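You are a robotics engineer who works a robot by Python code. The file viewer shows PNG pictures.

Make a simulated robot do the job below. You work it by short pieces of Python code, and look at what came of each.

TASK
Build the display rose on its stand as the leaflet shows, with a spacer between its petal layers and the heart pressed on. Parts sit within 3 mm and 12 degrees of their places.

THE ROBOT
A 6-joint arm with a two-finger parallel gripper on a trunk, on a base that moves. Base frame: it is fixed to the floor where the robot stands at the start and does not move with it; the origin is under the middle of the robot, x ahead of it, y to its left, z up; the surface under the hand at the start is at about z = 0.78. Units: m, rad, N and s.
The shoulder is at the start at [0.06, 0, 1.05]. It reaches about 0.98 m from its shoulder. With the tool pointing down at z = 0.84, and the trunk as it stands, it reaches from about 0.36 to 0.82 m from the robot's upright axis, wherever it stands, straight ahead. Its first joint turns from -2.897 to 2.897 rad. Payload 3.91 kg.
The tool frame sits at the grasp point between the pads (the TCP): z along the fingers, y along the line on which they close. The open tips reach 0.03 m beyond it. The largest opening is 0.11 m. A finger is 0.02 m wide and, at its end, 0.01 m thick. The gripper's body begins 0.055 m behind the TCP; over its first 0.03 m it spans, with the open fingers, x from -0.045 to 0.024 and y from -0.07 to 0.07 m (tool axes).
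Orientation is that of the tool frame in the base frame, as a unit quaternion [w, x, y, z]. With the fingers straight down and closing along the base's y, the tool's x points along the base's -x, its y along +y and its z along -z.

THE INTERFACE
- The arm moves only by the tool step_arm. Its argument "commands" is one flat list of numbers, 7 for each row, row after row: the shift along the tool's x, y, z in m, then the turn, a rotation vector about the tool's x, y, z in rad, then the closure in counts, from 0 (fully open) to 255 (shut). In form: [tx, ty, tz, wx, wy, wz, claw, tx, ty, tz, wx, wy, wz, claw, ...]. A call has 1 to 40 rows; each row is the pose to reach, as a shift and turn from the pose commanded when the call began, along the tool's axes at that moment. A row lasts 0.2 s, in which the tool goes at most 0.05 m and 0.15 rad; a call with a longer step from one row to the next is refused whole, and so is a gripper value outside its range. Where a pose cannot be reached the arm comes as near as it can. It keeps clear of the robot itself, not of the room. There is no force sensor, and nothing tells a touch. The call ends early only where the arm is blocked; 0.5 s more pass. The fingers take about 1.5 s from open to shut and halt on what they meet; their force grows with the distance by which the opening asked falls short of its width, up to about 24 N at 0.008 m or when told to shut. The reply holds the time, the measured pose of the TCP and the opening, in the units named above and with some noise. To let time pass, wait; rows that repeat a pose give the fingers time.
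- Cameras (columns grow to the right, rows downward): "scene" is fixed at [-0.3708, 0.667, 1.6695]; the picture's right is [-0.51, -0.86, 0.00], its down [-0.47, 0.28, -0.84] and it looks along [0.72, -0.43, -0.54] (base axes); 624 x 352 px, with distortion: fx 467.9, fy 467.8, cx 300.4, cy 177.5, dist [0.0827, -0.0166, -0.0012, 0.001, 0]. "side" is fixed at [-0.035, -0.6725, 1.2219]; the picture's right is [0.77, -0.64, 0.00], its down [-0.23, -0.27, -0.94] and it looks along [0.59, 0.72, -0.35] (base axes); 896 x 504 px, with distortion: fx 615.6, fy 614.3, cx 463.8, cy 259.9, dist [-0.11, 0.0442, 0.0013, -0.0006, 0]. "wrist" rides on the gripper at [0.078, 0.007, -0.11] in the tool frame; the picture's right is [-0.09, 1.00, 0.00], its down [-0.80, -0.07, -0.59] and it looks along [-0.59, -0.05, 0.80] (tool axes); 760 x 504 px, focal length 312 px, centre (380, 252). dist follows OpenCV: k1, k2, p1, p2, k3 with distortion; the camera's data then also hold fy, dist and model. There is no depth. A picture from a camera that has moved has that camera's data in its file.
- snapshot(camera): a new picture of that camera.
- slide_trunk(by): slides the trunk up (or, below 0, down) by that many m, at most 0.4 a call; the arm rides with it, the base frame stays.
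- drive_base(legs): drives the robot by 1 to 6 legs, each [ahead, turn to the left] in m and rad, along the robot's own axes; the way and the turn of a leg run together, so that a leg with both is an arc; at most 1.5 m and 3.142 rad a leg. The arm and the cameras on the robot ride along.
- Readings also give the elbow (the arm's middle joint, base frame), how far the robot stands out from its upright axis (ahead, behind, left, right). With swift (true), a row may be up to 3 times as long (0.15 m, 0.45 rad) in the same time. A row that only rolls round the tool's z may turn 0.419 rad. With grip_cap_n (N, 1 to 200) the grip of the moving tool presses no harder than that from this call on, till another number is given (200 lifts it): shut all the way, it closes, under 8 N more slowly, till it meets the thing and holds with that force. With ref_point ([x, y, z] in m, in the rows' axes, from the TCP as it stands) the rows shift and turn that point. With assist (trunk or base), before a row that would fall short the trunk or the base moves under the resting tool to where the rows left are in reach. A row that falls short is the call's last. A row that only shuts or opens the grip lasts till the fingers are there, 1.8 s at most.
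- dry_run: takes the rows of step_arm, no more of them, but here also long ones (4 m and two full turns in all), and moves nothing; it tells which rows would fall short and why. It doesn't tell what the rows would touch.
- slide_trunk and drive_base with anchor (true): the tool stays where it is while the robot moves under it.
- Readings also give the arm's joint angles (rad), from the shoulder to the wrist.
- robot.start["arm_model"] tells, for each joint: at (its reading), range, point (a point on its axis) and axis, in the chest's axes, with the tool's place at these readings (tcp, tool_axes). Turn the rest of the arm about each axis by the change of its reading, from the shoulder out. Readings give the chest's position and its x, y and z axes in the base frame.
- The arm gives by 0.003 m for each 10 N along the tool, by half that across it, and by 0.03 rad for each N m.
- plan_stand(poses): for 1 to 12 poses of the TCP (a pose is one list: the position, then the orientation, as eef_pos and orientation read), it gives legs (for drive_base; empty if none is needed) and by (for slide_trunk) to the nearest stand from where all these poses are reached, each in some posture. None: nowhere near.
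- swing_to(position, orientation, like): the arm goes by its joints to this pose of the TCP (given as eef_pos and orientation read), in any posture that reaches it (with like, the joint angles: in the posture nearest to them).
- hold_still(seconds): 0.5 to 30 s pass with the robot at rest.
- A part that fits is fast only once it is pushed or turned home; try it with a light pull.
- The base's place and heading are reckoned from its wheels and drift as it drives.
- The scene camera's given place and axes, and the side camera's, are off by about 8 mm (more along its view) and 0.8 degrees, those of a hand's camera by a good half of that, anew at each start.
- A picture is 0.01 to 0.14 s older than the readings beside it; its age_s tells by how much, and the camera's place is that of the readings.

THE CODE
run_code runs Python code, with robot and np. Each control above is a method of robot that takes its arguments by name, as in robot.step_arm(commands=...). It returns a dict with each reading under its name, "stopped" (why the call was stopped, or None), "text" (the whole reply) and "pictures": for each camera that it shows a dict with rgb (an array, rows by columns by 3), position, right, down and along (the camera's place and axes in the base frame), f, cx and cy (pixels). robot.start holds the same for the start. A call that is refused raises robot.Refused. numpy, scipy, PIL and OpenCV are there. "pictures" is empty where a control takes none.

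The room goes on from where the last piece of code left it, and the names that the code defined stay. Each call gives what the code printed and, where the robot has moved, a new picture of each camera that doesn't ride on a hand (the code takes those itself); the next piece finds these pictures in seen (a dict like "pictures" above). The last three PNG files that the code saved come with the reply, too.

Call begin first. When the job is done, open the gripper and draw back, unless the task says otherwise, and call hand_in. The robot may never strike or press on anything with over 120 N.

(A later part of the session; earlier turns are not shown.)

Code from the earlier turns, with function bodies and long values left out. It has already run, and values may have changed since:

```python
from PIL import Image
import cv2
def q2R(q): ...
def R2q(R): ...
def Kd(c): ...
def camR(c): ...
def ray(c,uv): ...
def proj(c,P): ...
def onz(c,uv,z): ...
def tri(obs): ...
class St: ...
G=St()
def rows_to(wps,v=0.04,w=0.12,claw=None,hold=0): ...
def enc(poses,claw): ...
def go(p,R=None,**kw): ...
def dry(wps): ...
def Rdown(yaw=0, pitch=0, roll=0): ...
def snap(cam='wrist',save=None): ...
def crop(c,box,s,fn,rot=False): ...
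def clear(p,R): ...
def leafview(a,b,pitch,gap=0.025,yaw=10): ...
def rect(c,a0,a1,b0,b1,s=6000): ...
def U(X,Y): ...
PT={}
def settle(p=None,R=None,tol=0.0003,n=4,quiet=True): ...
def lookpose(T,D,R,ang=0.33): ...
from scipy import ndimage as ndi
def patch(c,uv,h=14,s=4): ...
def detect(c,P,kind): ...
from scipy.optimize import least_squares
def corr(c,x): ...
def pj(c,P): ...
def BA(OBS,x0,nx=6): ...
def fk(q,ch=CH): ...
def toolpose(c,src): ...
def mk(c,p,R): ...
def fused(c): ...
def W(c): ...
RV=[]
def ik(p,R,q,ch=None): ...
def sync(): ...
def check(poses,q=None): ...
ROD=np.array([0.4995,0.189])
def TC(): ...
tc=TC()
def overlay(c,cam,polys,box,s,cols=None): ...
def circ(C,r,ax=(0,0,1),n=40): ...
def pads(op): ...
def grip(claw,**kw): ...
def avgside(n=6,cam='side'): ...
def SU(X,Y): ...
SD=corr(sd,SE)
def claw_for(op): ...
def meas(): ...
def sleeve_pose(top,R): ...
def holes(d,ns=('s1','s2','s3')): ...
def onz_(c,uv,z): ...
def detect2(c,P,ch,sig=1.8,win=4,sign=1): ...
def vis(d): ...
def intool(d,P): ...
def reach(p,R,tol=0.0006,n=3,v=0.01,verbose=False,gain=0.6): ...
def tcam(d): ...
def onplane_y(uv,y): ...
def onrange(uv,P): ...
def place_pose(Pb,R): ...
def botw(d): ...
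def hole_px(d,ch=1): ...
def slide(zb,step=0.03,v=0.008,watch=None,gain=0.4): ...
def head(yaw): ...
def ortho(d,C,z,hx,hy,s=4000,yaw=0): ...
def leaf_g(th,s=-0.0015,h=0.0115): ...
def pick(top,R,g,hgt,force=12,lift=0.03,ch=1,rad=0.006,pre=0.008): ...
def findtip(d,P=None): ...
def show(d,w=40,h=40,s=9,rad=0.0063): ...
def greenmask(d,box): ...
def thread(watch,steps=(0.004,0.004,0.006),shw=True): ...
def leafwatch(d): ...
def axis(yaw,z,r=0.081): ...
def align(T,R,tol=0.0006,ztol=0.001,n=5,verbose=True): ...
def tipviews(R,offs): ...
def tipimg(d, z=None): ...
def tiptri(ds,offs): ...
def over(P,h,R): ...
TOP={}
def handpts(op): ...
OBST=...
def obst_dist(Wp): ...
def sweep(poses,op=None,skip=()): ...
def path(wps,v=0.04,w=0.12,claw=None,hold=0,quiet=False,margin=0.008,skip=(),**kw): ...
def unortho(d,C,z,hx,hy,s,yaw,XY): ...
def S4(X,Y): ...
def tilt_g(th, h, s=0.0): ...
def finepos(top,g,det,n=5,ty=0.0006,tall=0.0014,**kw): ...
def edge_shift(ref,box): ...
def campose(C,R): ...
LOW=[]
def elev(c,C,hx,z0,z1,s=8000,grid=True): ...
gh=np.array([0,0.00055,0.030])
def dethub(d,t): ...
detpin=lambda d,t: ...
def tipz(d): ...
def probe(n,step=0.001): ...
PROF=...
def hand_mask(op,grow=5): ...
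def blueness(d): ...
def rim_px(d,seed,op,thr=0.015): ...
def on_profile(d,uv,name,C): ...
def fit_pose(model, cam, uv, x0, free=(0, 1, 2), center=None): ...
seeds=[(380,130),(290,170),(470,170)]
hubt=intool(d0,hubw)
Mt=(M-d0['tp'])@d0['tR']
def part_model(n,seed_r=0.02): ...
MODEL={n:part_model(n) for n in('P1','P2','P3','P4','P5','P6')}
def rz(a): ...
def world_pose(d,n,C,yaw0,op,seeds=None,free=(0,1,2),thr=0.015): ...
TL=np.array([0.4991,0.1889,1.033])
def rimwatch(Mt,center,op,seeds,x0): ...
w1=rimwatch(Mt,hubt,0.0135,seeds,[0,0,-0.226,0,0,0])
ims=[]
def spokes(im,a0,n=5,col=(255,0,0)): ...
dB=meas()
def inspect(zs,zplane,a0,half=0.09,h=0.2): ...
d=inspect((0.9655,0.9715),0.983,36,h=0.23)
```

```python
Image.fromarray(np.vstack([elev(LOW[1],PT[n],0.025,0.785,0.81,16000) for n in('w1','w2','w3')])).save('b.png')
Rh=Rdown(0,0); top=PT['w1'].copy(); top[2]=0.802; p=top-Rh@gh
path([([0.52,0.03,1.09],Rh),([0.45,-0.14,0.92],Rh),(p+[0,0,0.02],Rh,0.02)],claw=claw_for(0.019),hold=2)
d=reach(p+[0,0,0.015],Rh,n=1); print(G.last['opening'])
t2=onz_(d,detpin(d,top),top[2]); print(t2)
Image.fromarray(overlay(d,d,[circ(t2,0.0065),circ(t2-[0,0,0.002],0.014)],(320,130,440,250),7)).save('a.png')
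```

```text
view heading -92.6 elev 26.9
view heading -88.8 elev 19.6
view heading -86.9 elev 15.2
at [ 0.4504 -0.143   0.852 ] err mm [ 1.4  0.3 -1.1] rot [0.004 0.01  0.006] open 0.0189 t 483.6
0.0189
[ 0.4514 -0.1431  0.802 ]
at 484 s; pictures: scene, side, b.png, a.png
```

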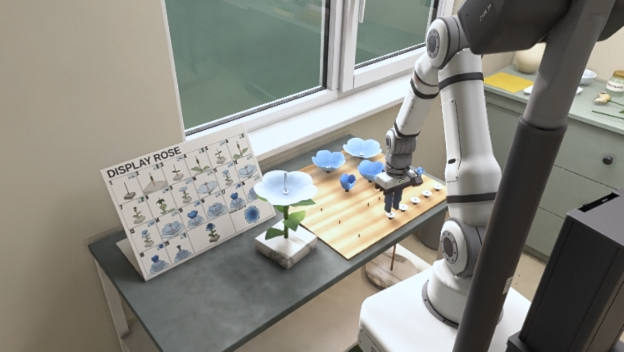

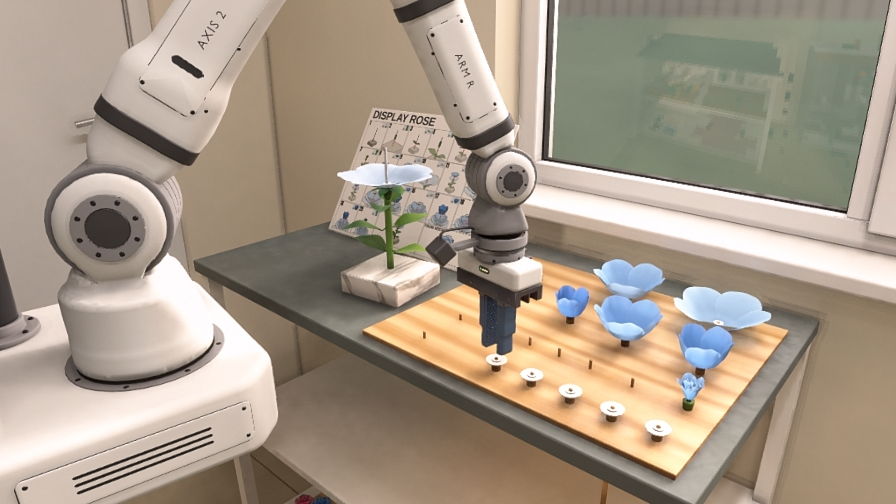

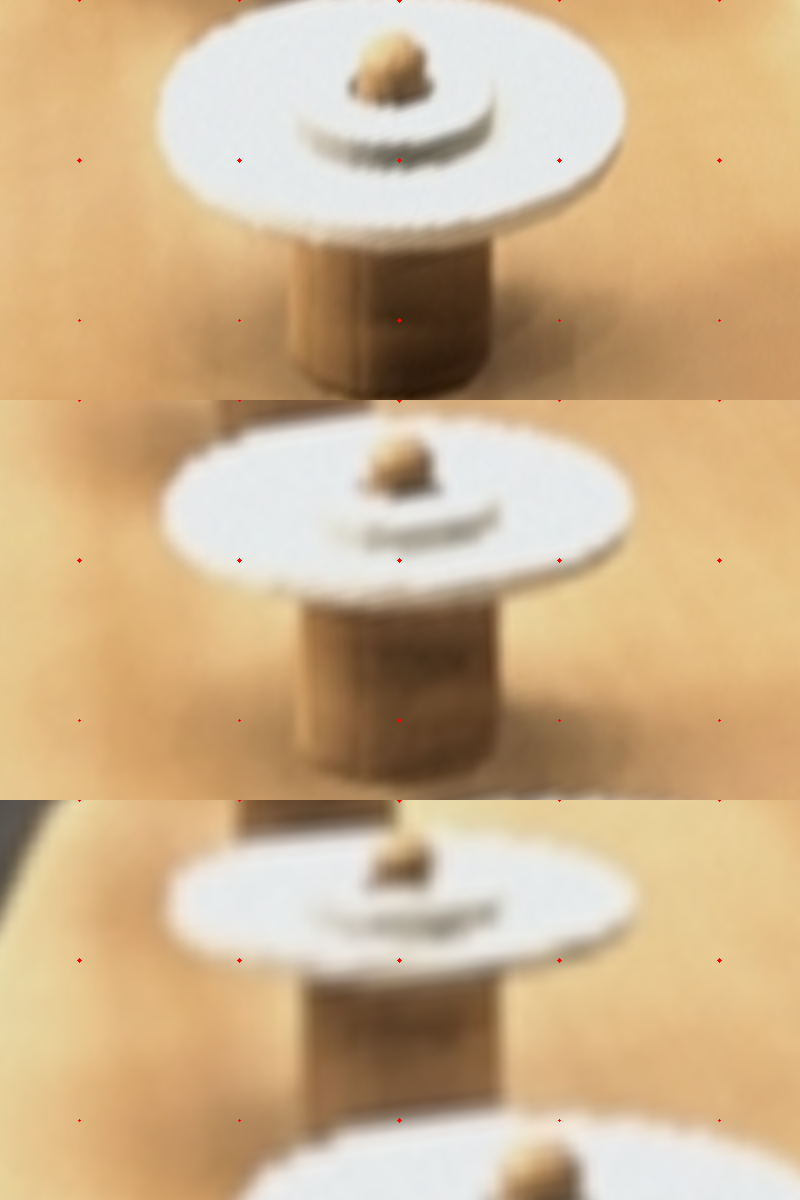

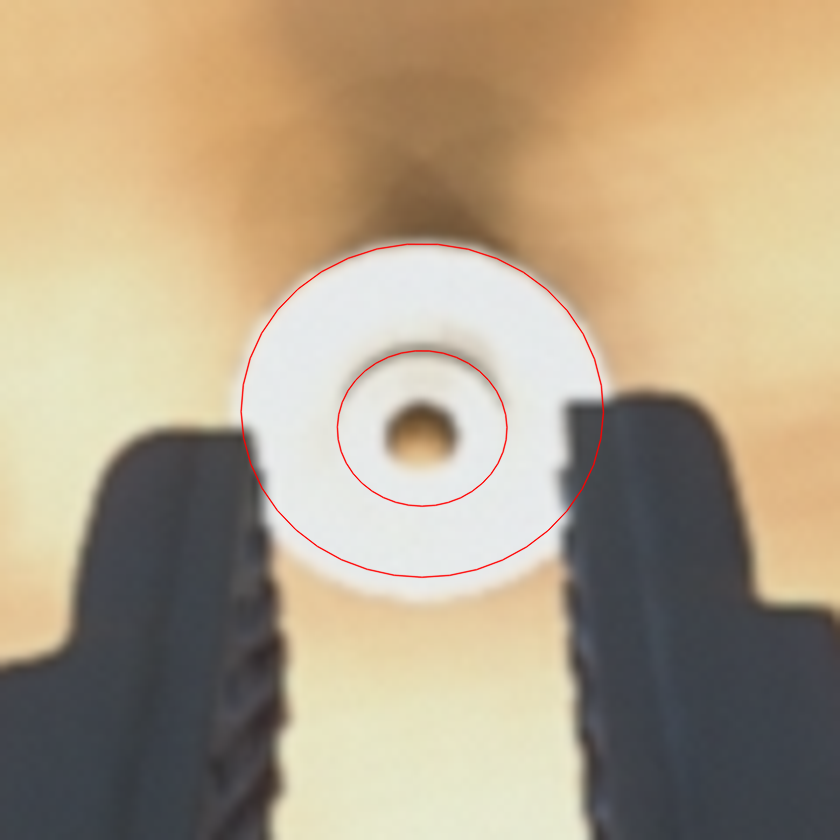

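```python
def disc_center(d,P,r=0.0147,op=None):
    # fit the white disc's outer edge on its plane
    hm=hand_mask(G.last['opening'] if op is None else op,3); b=ndi.gaussian_filter(d['rgb'][...,2].astype('f4'),0.5); C=np.array(P,float)
    for it in range(3):
        pts=[]
        for a in np.arange(0,360,5):
            rs=np.linspace(r-0.0035,r+0.0035,36); X=C+rs[:,None]*head(a); uv=pj(d,X)-0.5
            if hm[uv[:,1].round().astype(int),uv[:,0].round().astype(int)].any(): continue
            v=ndi.map_coordinates(b,[uv[:,1],uv[:,0]],order=1); g=np.maximum(-np.gradient(v),0)**3
            if v[:5].mean()-v[-5:].mean()<12: continue
            pts.append(C+head(a)*(g@rs)/g.sum())
        pts=np.array(pts); s=least_squares(lambda x:np.r_[np.hypot(pts[:,0]-x[0],pts[:,1]-x[1])-x[2],(x[2]-r)*1.5],[C[0],C[1],r],loss='soft_l1',f_scale=0.0003,x_scale=0.001)
        C[:2]=s.x[:2]
    return C,s.x[2],len(pts)
ZD=0.8007
def detdisc(d,t): return pj(d,disc_center(d,t)[0])
top=np.r_[PT['w1'][:2],ZD]; print(disc_center(d,top))
G.skip={'w1','board'}
d,t2=finepos(top,gh+[0,0,0.004],detdisc,ty=0.0005,tall=0.0012)
def probe(n,det,step=0.001,stop=1.6):
    base=[]
    for i in range(n):
        go(G.p-[0,0,step],v=0.002,hold=1,quiet=True); d=meas(); cz=(G.p+G.R@gh)[2]; df=(tipz(d)-cz)*1000
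        e=intool(d,onz_(d,det(d,t2),t2[2]))
        print('cmd %.4f meas %.4f diff %.1f'%(cz,tipz(d),df),'part in tool',(e*1000).round(1))
        if len(base)>=2 and df-np.mean(base[:2])>stop: break
        base.append(df)
    return d
d0=probe(8,detdisc)
Image.fromarray(overlay(d0,d0,[circ(t2,0.0147)],(320,140,440,260),6)).save('a.png')
```

```text
(array([ 0.4521, -0.1432,  0.8007]), np.float64(0.014935301370666886), 38)
  grasp err tool [-1.2  0.1 15.2] world [  1.2   0.1 -15.2]
  grasp err tool [-0.5 -0.5  0.8] world [ 0.5 -0.5 -0.8]
  grasp err tool [-0.5 -0.5  1. ] world [ 0.5 -0.5 -1. ]
cmd 0.8046 meas 0.8038 diff -0.8 part in tool [-0.1  0.1 33.1]
cmd 0.8036 meas 0.8033 diff -0.3 part in tool [-0.1  0.1 32.6]
cmd 0.8026 meas 0.8033 diff 0.7 part in tool [-0.1  0.1 32.6]
cmd 0.8016 meas 0.8034 diff 1.8 part in tool [-0.2  0.1 32.7]
at 488 s; pictures: scene, side, a.png
```

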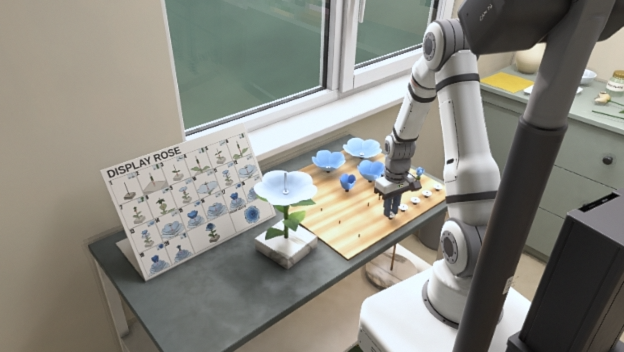

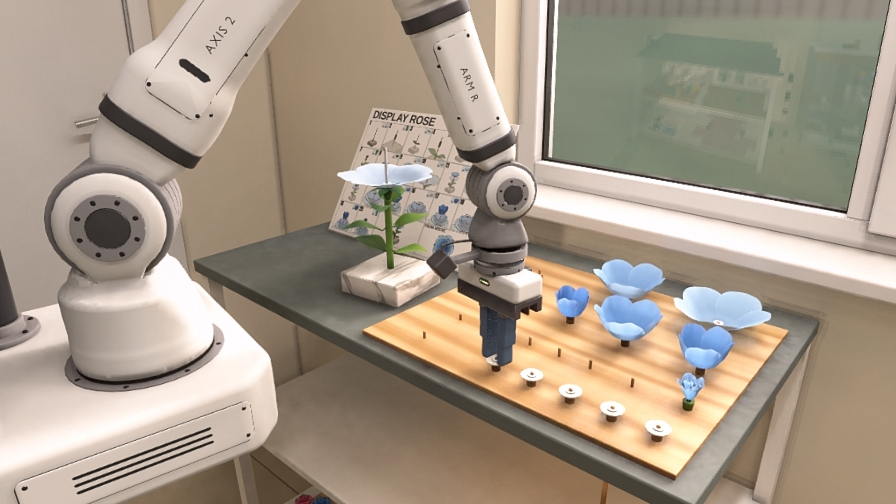

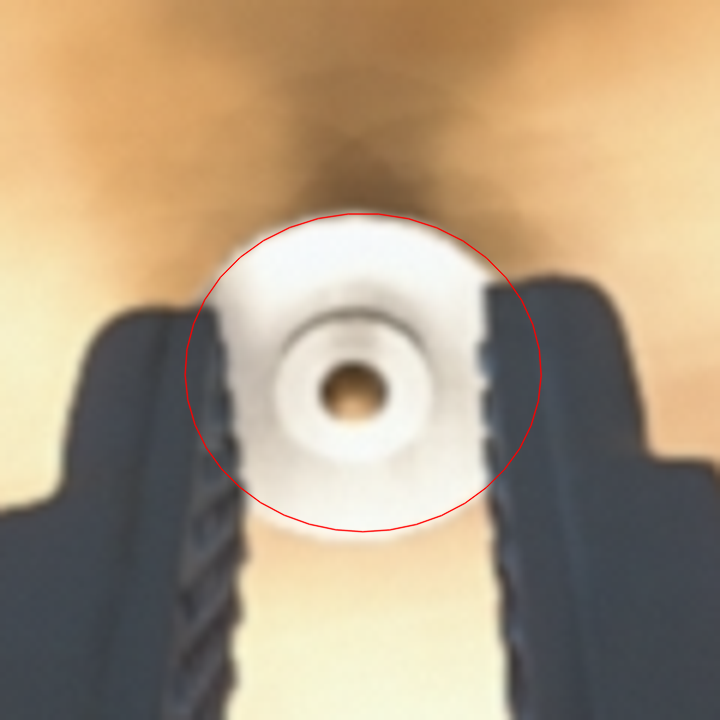

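```python
ZD=0.8033
go(G.p+[0,0,0.001],v=0.002,quiet=True)
print(grip(255,grip_cap_n=200)); d1=meas()
go(G.p+[0,0,0.015],v=0.003,hold=1,quiet=True); d2=meas(); print(G.last['opening'])
def held_disc(d):
    C=d['tp']+d['tR']@gh; C2,r,n=disc_center(d,C); return intool(d,C2),r,n
print(held_disc(d0),held_disc(d1),held_disc(d2))
ct,_,_=held_disc(d2); up=np.array([0,0,-1.])
Image.fromarray(np.hstack([overlay(x,tc,[circ(ct,0.0147,up),circ(ct+up*0.0021,0.0028,up)],(340,165,420,245),9) for x in(d1,d2)])).save('a.png')
```

```text
0.0109
0.0109
(array([0.0013, 0.0003, 0.03  ]), np.float64(0.01474334667775662), 13) (array([0.0013, 0.0008, 0.03  ]), np.float64(0.01478859463074307), 11) (array([0.0016, 0.0014, 0.03  ]), np.float64(0.014775752099313045), 13)
at 491 s; pictures: scene, side, a.png
```

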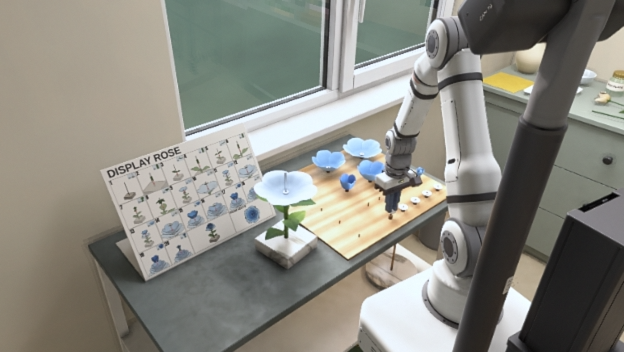

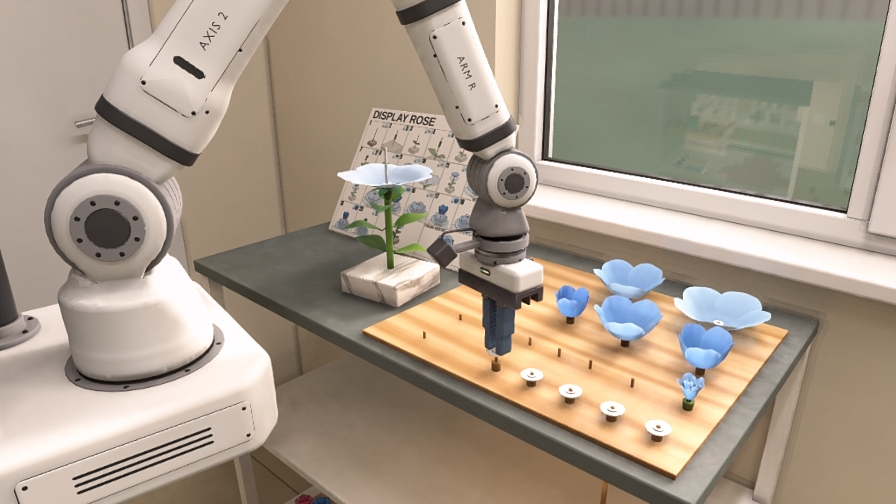

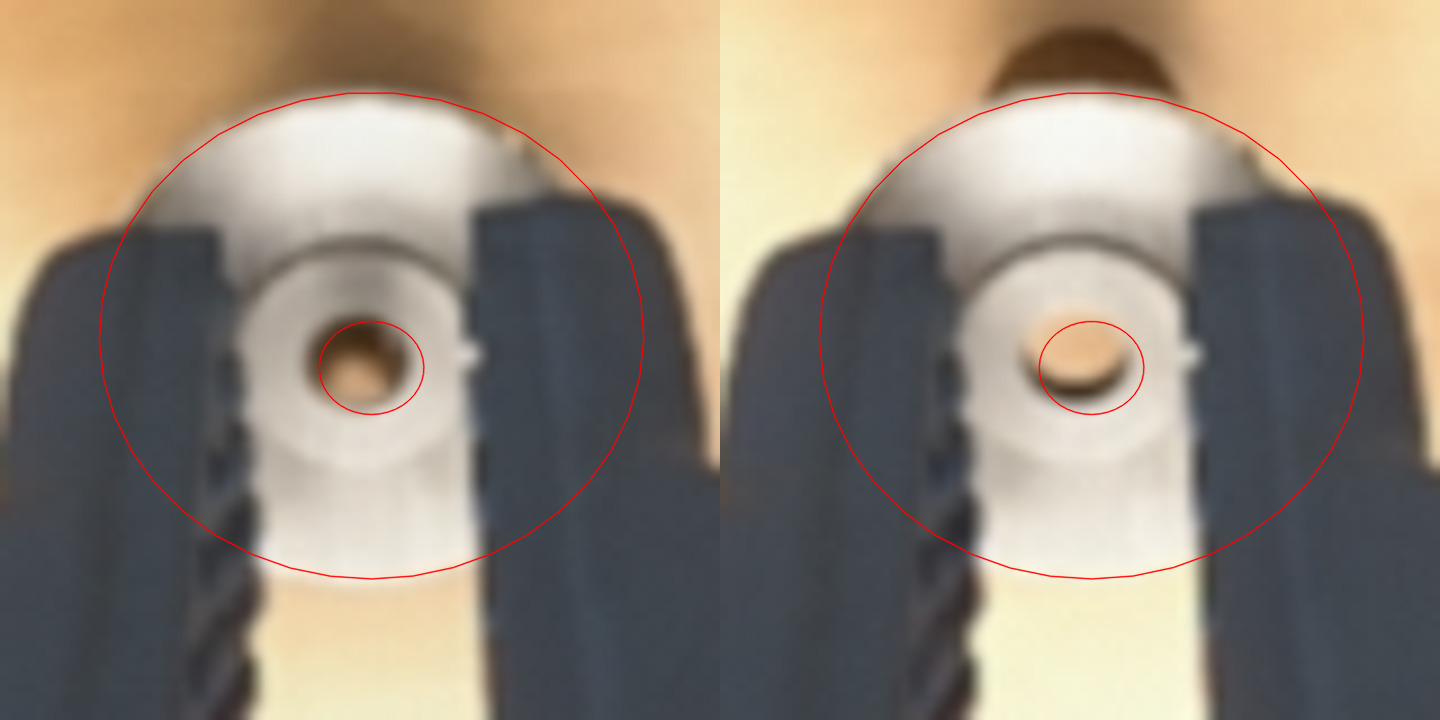

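```python
def on_toolz(uv,z):
    o,v=ray(tc,uv); return o+v*(z-o[2])/v[2]
G.top=on_toolz((379.6,204.7),0.0292); G.up=np.array([0,0,-1.]); G.bot=G.top-G.up*0.0032; print(G.top)
G.held=circ(G.bot,0.015,G.up,10); del OBST['w1']; G.skip=set()
Rp=Rdown(0,0); TL=np.array([0.4991,0.1889,1.033])
path([(G.p+[0,0,0.1],None),([0.47,0.02,1.11],None),(place_pose(TL+[0,0,0.04],Rp),Rp)],hold=1,quiet=True)
G.skip={'rod'}
ds,im=tipviews(Rp,[[0,0.04,0.012],[0,-0.042,0.012],[0.025,0,0.012],[-0.03,0,0.012]])
Image.fromarray(im).save('b.png')
go(place_pose(TL+[0,0,0.012],Rp),Rp,v=0.01,hold=1,quiet=True)
d=align(TL+[0,0,0.003],Rp,n=3)
Image.fromarray(show(d,w=25,h=25,s=14,rad=0.0028)).save('a.png')
```

```text
[0.0016 0.0005 0.0292]
  off [-2.1  0.9 -8.1] [-1. -7. -6.]
  off [-0.1  0.3 -1.3] [ 4. -0.  3.]
  off [ 0.3 -0.4  0.3] [ 4. -0.  3.]
at 502 s; pictures: scene, side, b.png, a.png
```

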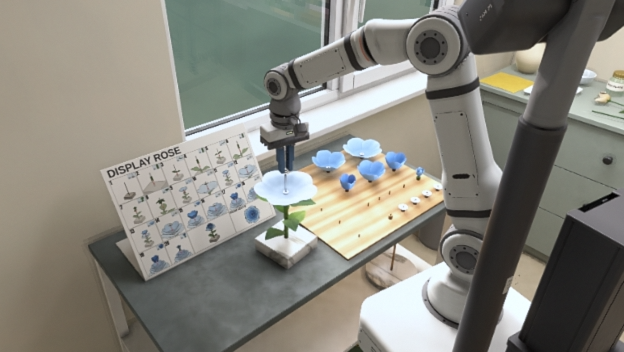

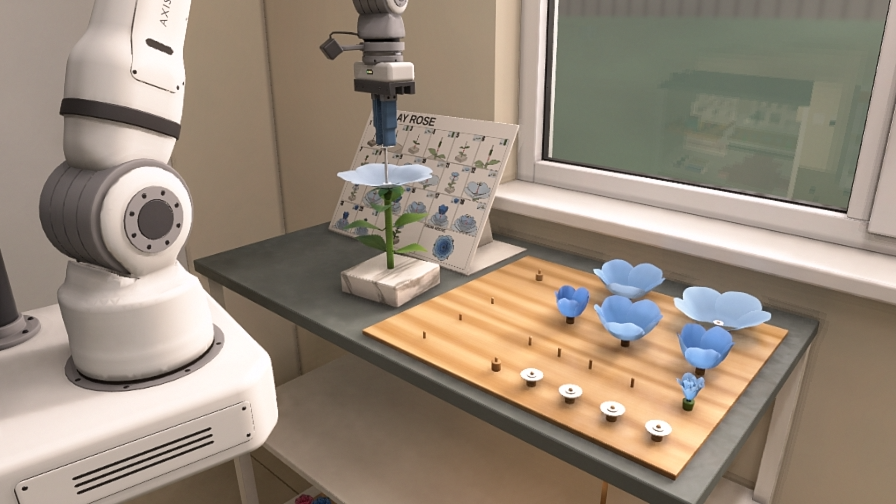

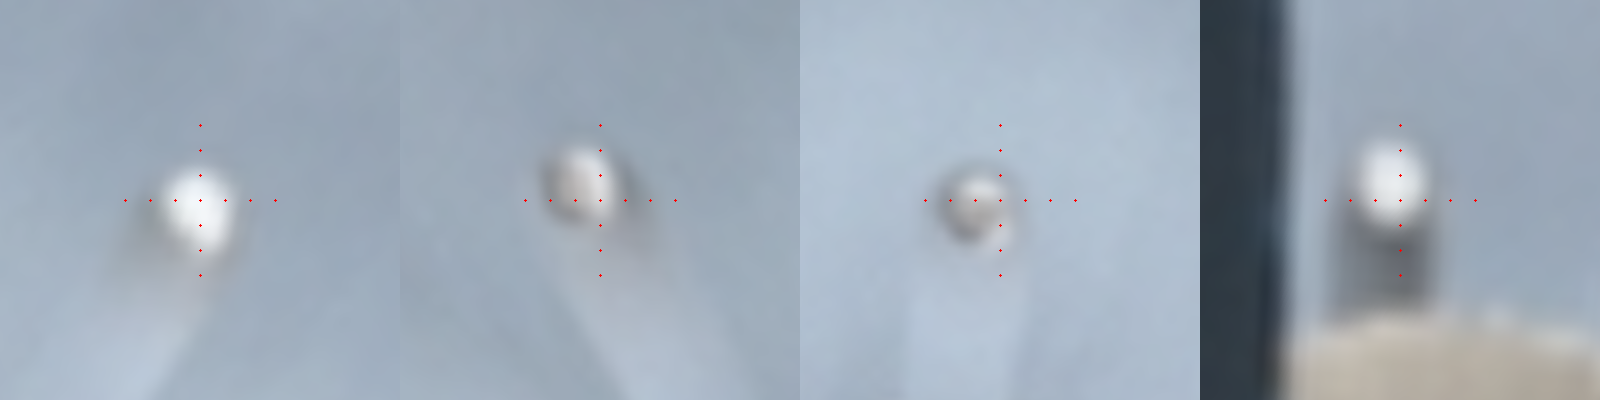

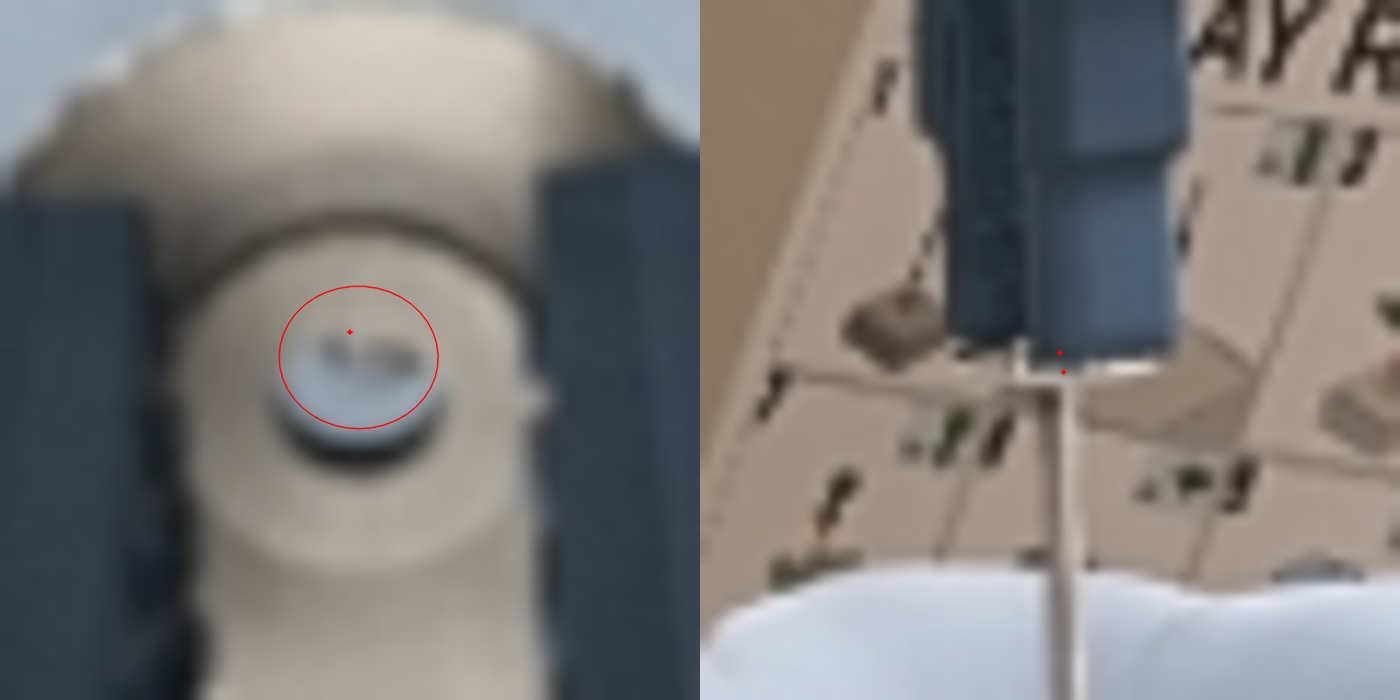

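```python
G.top=on_toolz((379.6,204.7),0.0308); G.bot=G.top-G.up*0.0032
TL=np.array([0.4993,0.1893,1.033])
go(G.p+[-0.0003,0.0002,0],hold=0,quiet=True)
d=thread(edge_shift(d,(366,172,394,197)),steps=(0.002,0.002,0.004))
```

```text
(0.0, 0.0, 1.0)
[ 0.3 -0.5 -1.6] (0.0, 0.0, 1.0) 0.0109
[ 0.7  0.  -3.7] (0.1, -0.0, 1.0) 0.0109
[-0.4 -0.7 -7. ] (0.2, 0.3, 0.96) 0.0109
at 504 s; pictures: scene, side, a.png
```

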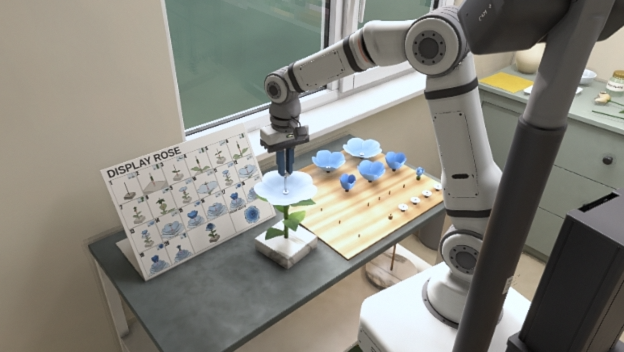

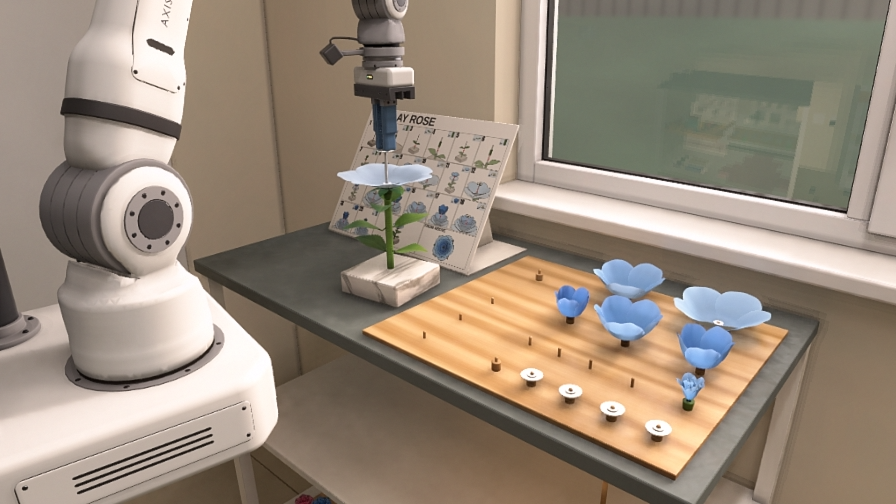

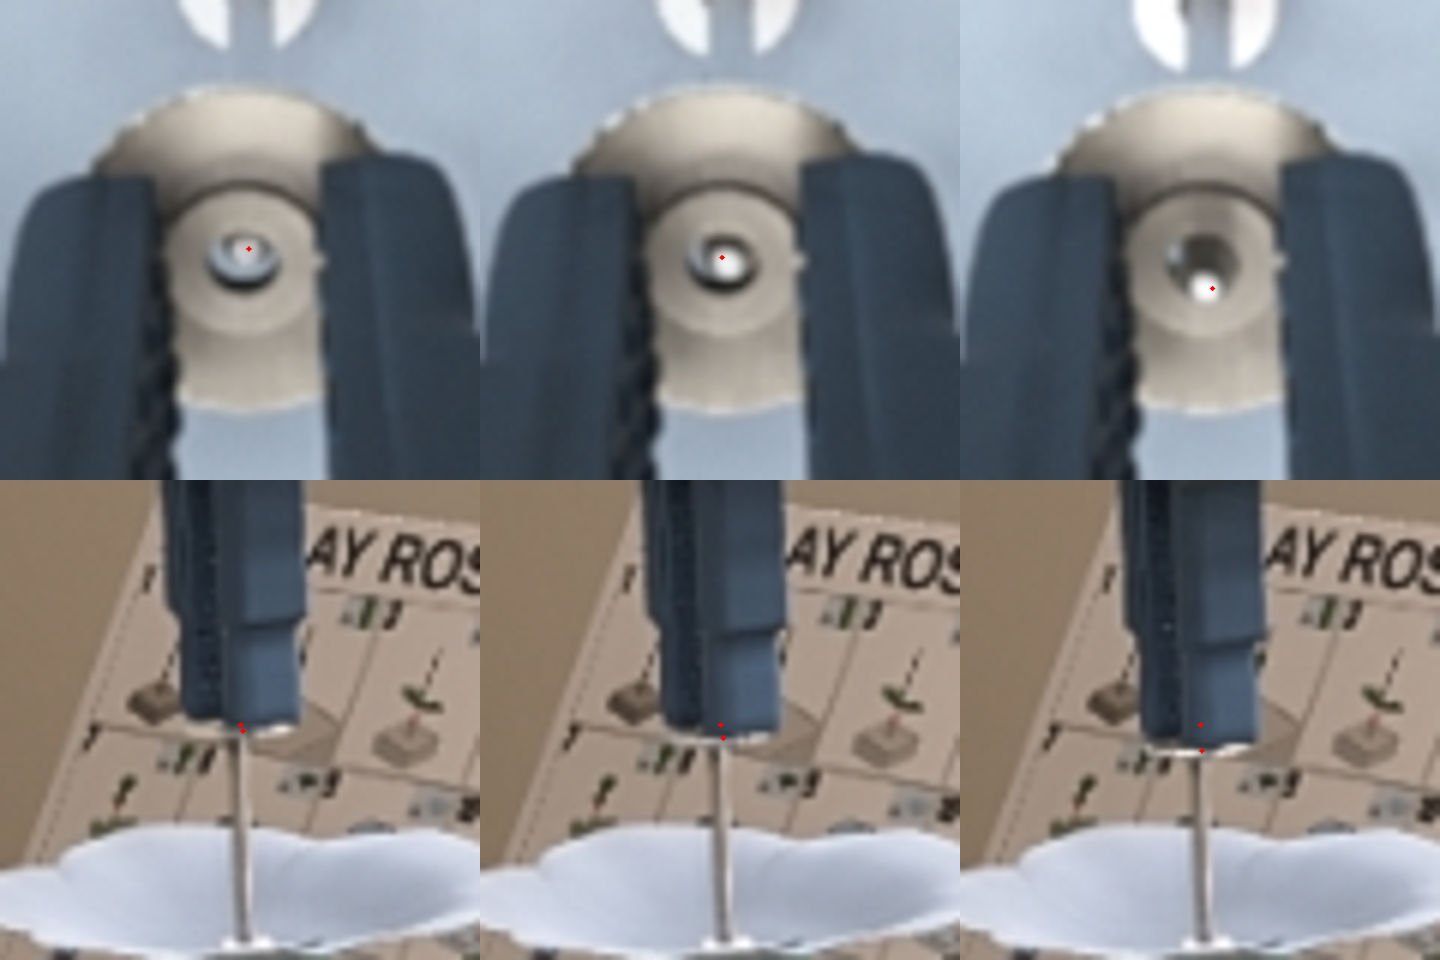

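```python
G.skip={'rod','rose','leaves'}
def touchdown(nmax=7,step=0.001,stop=1.3,watch=None):
    d=meas(); base=[(botw(d)[2]-(G.p+G.R@G.bot)[2])*1000]
    for i in range(nmax):
        go(G.p-[0,0,step],v=0.002,hold=1,quiet=True); d=meas(); df=(botw(d)[2]-(G.p+G.R@G.bot)[2])*1000
        print('bot %.4f diff %.1f'%(botw(d)[2],df),G.last['opening'],watch(d) if watch else '')
        if df-np.mean(base[:3])>stop: break
        base.append(df)
    return d
d=slide(0.976,step=0.02,v=0.005,gain=0.1)
d=touchdown()
zseat=botw(d)[2]
go(G.p+[0,0,0.001],v=0.002,quiet=True)
print(grip(claw_for(0.0165))); G.held=np.zeros((0,3))
path([(G.p+[0,0,0.02],None,0.005),(G.p+[0,0,0.085],None,0.015)],hold=1,quiet=True)
G.skip=set()
d=inspect((0.9715,0.975),0.983,36,h=0.23)
```

```text
z 1.006 off [-0.4  0.8] cmd [-1.8  0.9] 0.0109 
z 0.9866 off [-0.   0.8] cmd [-1.7  0.9] 0.0109 
z 0.975 off [ 0.1 -0.3] cmd [-1.7  0.8] 0.0109 
bot 0.9737 diff -0.8 0.0109 
bot 0.9724 diff -1.1 0.0109 
bot 0.9727 diff 0.2 0.0109 
bot 0.9725 diff 1.1 0.0109 
0.0163
at 514 s; pictures: scene, side, a.png
```

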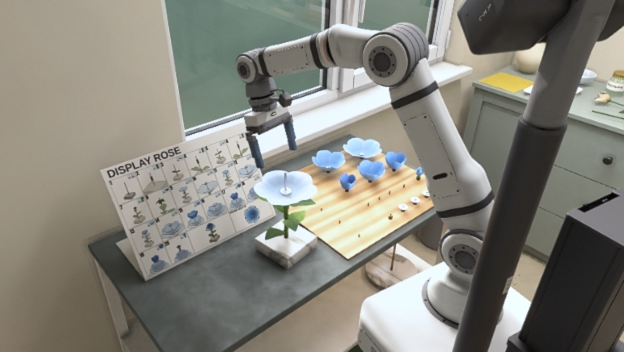

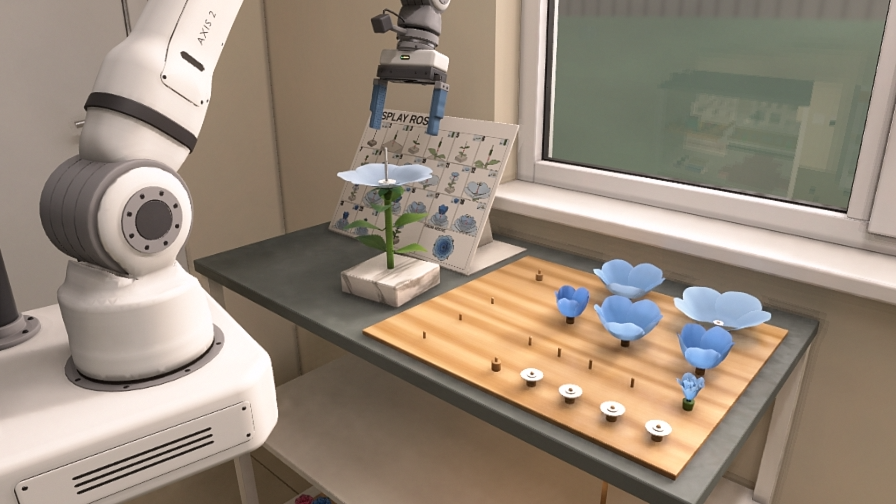

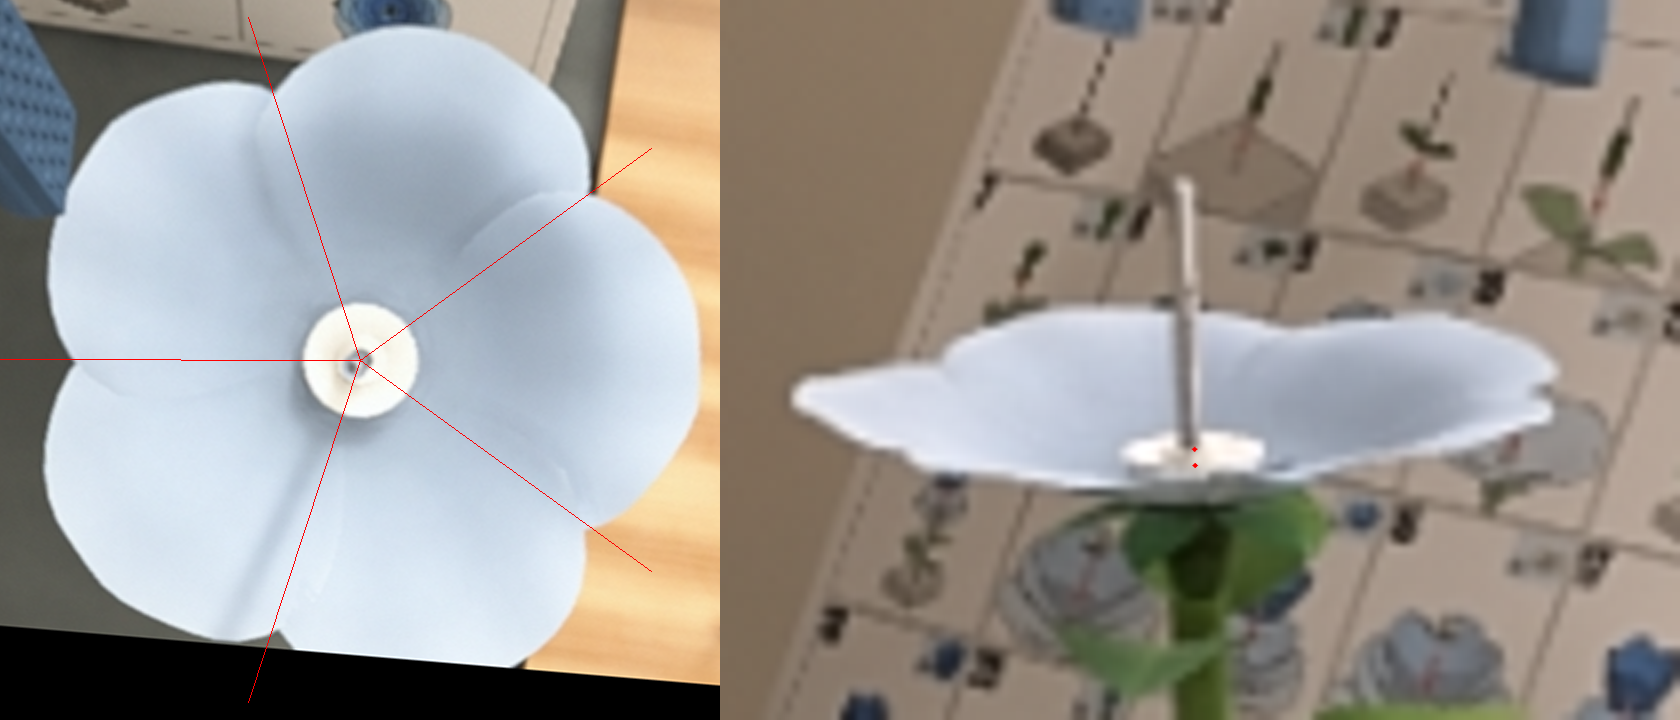

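```python
c=W(RV[5]); print('edge',onz_(c,(1237-760,625-620),0.78),onz_(c,(1254-760,900-620),0.78),'platform',onz_(c,(1400-760,700-620),0.80),onz_(c,(1393-760,840-620),0.80))
c=W(RV[4]); print('edge',onz_(c,(100,645-620),0.78),onz_(c,(330,745-620),0.78),onz_(c,(500,830-620),0.78))
print('side edge',onz(SD,(195,262),0.78),onz(SD,(400,355),0.78),onz(SD,(690,501),0.78))
Rh=Rdown(-20,0); p2=np.r_[PT['P2'][:2],0.806]-Rh@gh
print(dry([([0.6,0.0,1.05],Rh),([0.72,-0.25,0.9],Rh),(p2+[0,0,0.05],Rh),(p2,Rh)]))
for dx in(0,0.01,0.02,0.03):
    q,e=ik(p2-[dx,0,0],Rh,[0.4,1.2,0,0.6,0,1.4,0]); print(dx,q,e)
print(robot.plan_stand(poses=[[float(v) for v in list(p2)+R2q(Rh)],[float(v) for v in list(p2+[0,0,0.06])+R2q(Rh)]])['text'])
```

```text
edge [ 0.3668 -0.1039  0.78  ] [0.3107 0.2784 0.78  ] platform [0.1648 0.0149 0.8   ] [0.1617 0.1888 0.8   ]
edge [ 0.4364 -0.2947  0.78  ] [0.3569 0.0705 0.78  ] [0.3138 0.3347 0.78  ]
side edge [0.2592 0.5438 0.78  ] [ 0.3777 -0.0213  0.78  ] [ 0.4382 -0.4495  0.78  ]
every row is in reach
0 [ 0.3729  1.4246  0.      0.328  -0.      1.389  -0.0238] 1.2221853210592215e-06
0.01 [ 0.3776  1.3259  0.      0.5338 -0.      1.282  -0.0286] 9.542194280287575e-07
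0.02 [ 0.3825  1.2677  0.      0.6553 -0.      1.2187 -0.0334] 4.290026061060104e-07
0.03 [ 0.3875  1.222   0.      0.751  -0.      1.1687 -0.0385] 1.2941452479653393e-06
legs: [[0.0, -1.25], [0.2372, 0.0], [0.0, 1.25]]
by: 0.0
at 514 s; pictures: scene, side
```

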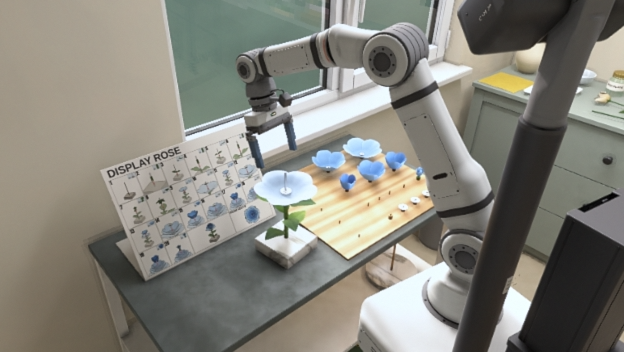

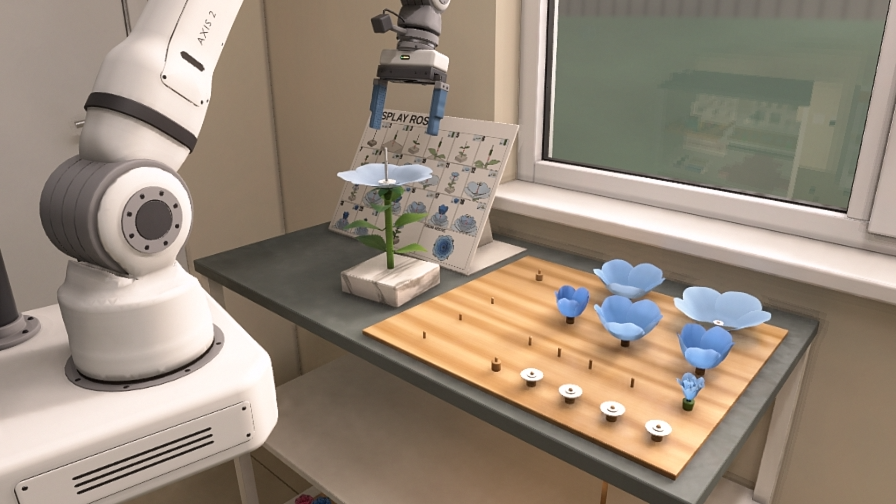

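```python
Rh=Rdown(-12.9,2); top=PT['P2'].copy(); top[2]=0.8075; p=top-Rh@gh
path([([0.58,0.02,1.08],Rdown(-12.9,5)),([0.72,-0.25,0.93],Rdown(-12.9,5)),(p+[0,0,0.055],Rh,0.015)],claw=claw_for(0.018),hold=1)
G.skip={'P2','board'}
go(p+[-0.001,0,0.015],Rh,v=0.008,hold=1)
d,t2=finepos(top,gh+[0,0,0.004],detpin,ty=0.0005,tall=0.0012); print(G.last['joint angles'],G.last['opening'],t2)
dpre=d
d0=probe(8,detpin)
Image.fromarray(overlay(d0,d0,[circ(t2,0.0075)],(320,140,440,260),6)).save('a.png')
```

```text
at [ 0.7789 -0.2813  0.8925] err mm [ 3.  -0.1 -2.1] rot [-0.     0.001  0.009] open 0.0183 t 519.3
at [ 0.7779 -0.2813  0.8525] err mm [ 2.8  0.9 -2.9] rot [-0.     0.001  0.009] open 0.0183 t 521.0
  grasp err tool [ 4.2 -0.2  8.4] world [-3.9  0.6 -8.5]
  grasp err tool [ 0.4 -0.3  0.9] world [-0.5 -0.2 -0.9]
[0.374, 1.312, 0.0, 0.543, 0.003, 1.251, -0.157] 0.0183 [ 0.7771 -0.2809  0.8075]
at [ 0.7743 -0.2808  0.8438] err mm [ 3.4  2.1 -3.1] rot [-0.002  0.001  0.009] open 0.0183 t 522.6
cmd 0.8138 meas 0.8109 diff -3.0 part in tool [ 0.8  0.5 33.3]
cmd 0.8128 meas 0.8102 diff -2.6 part in tool [ 1.1  0.5 32.7]
cmd 0.8118 meas 0.8089 diff -2.9 part in tool [ 0.4  0.1 31.4]
at [ 0.7743 -0.2808  0.8408] err mm [ 3.1  0.4 -4.3] rot [-0.002  0.001  0.009] open 0.0183 t 524.1
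cmd 0.8108 meas 0.8075 diff -3.3 part in tool [ 1.2  0.2 29.9]
cmd 0.8098 meas 0.8077 diff -2.1 part in tool [ 1.3  0.3 30.2]
at [ 0.7743 -0.2808  0.8388] err mm [ 4.6  1.3 -2.8] rot [-0.002  0.001  0.007] open 0.0183 t 525.2
cmd 0.8088 meas 0.8064 diff -2.4 part in tool [ 0.7 -0.  28.9]
at [ 0.7743 -0.2808  0.8378] err mm [ 4.5  1.3 -2.1] rot [-0.002  0.003  0.007] open 0.0184 t 525.8
cmd 0.8078 meas 0.8061 diff -1.7 part in tool [ 0.8  0.  28.6]
cmd 0.8068 meas 0.8061 diff -0.7 part in tool [ 0.8 -0.  28.6]
at 526 s; pictures: scene, side, a.png
```

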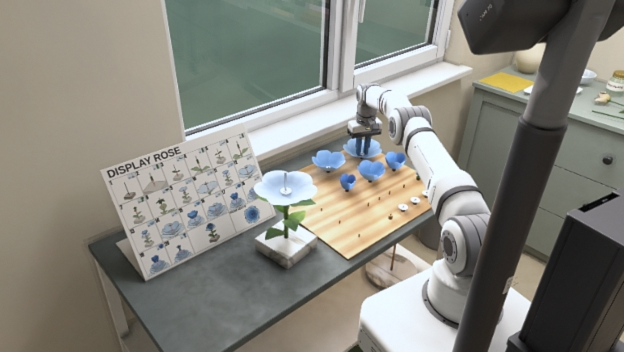

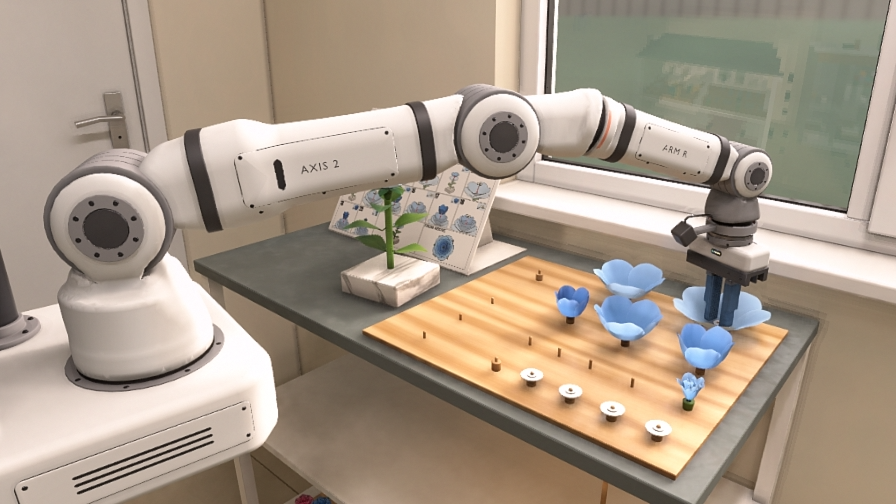

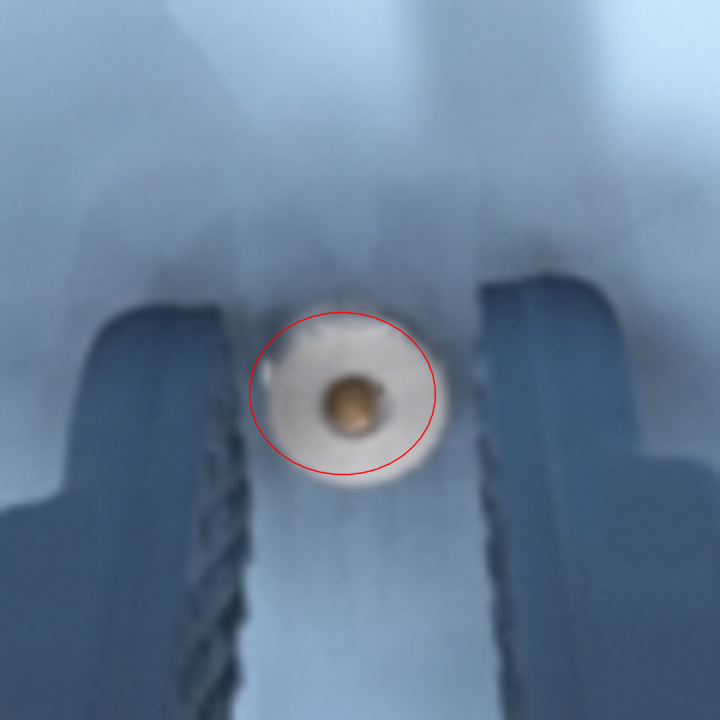

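```python
hubw=onz_(dpre,detpin(dpre,t2),0.8062)
seeds=[(380,130),(300,170),(460,170)]
M=on_profile(dpre,rim_px(dpre,seeds,0.0183),'P2',hubw); M=M[np.linalg.norm(M[:,:2]-hubw[:2],axis=1)>0.045]; M=M[np.linalg.norm(M[:,:2]-hubw[:2],axis=1)<0.078]
hubw0=onz_(d0,detpin(d0,t2),0.8062); hubt=intool(d0,hubw0)
Mt=(M-hubw)@d0['tR']+hubt
w2=rimwatch(Mt,hubt,0.0183,seeds,np.zeros(6)); print(len(Mt),w2(d0))
print(grip(255,grip_cap_n=200)); d1=meas(); print(tipz(d1),w2(d1))
go(G.p+[0,0,0.0055],v=0.002,hold=1,quiet=True); d2=meas(); print(tipz(d2),G.last['opening'],w2(d2))
r=robot.hold_still(seconds=6); d3=meas(); print(r['opening'],w2(d3))
Image.fromarray(np.hstack([overlay(x,tc,[],(200,0,560,300),2) for x in(d0,d3)])).save('a.png')
```

```text
652 ([0.3, -1.1, 0.1], [0.2, 0.1], 0.37, 636)
0.0039
0.8057581297718157 ([0.2, -1.2, 0.2], [0.3, 0.8], 0.46, 634)
at [ 0.7743 -0.2808  0.8423] err mm [ 3.7  0.9 -3.4] rot [-0.002  0.003  0.007] open 0.0004 t 528.7
0.8088745010116932 0.0004 ([-1.9, -2.5, -0.1], [-1.1, 1.3], 0.65, 427)
0.0004 ([0.3, -3.7, 0.2], [-1.5, 0.7], 0.7, 512)
at 535 s; pictures: scene, side, a.png
```

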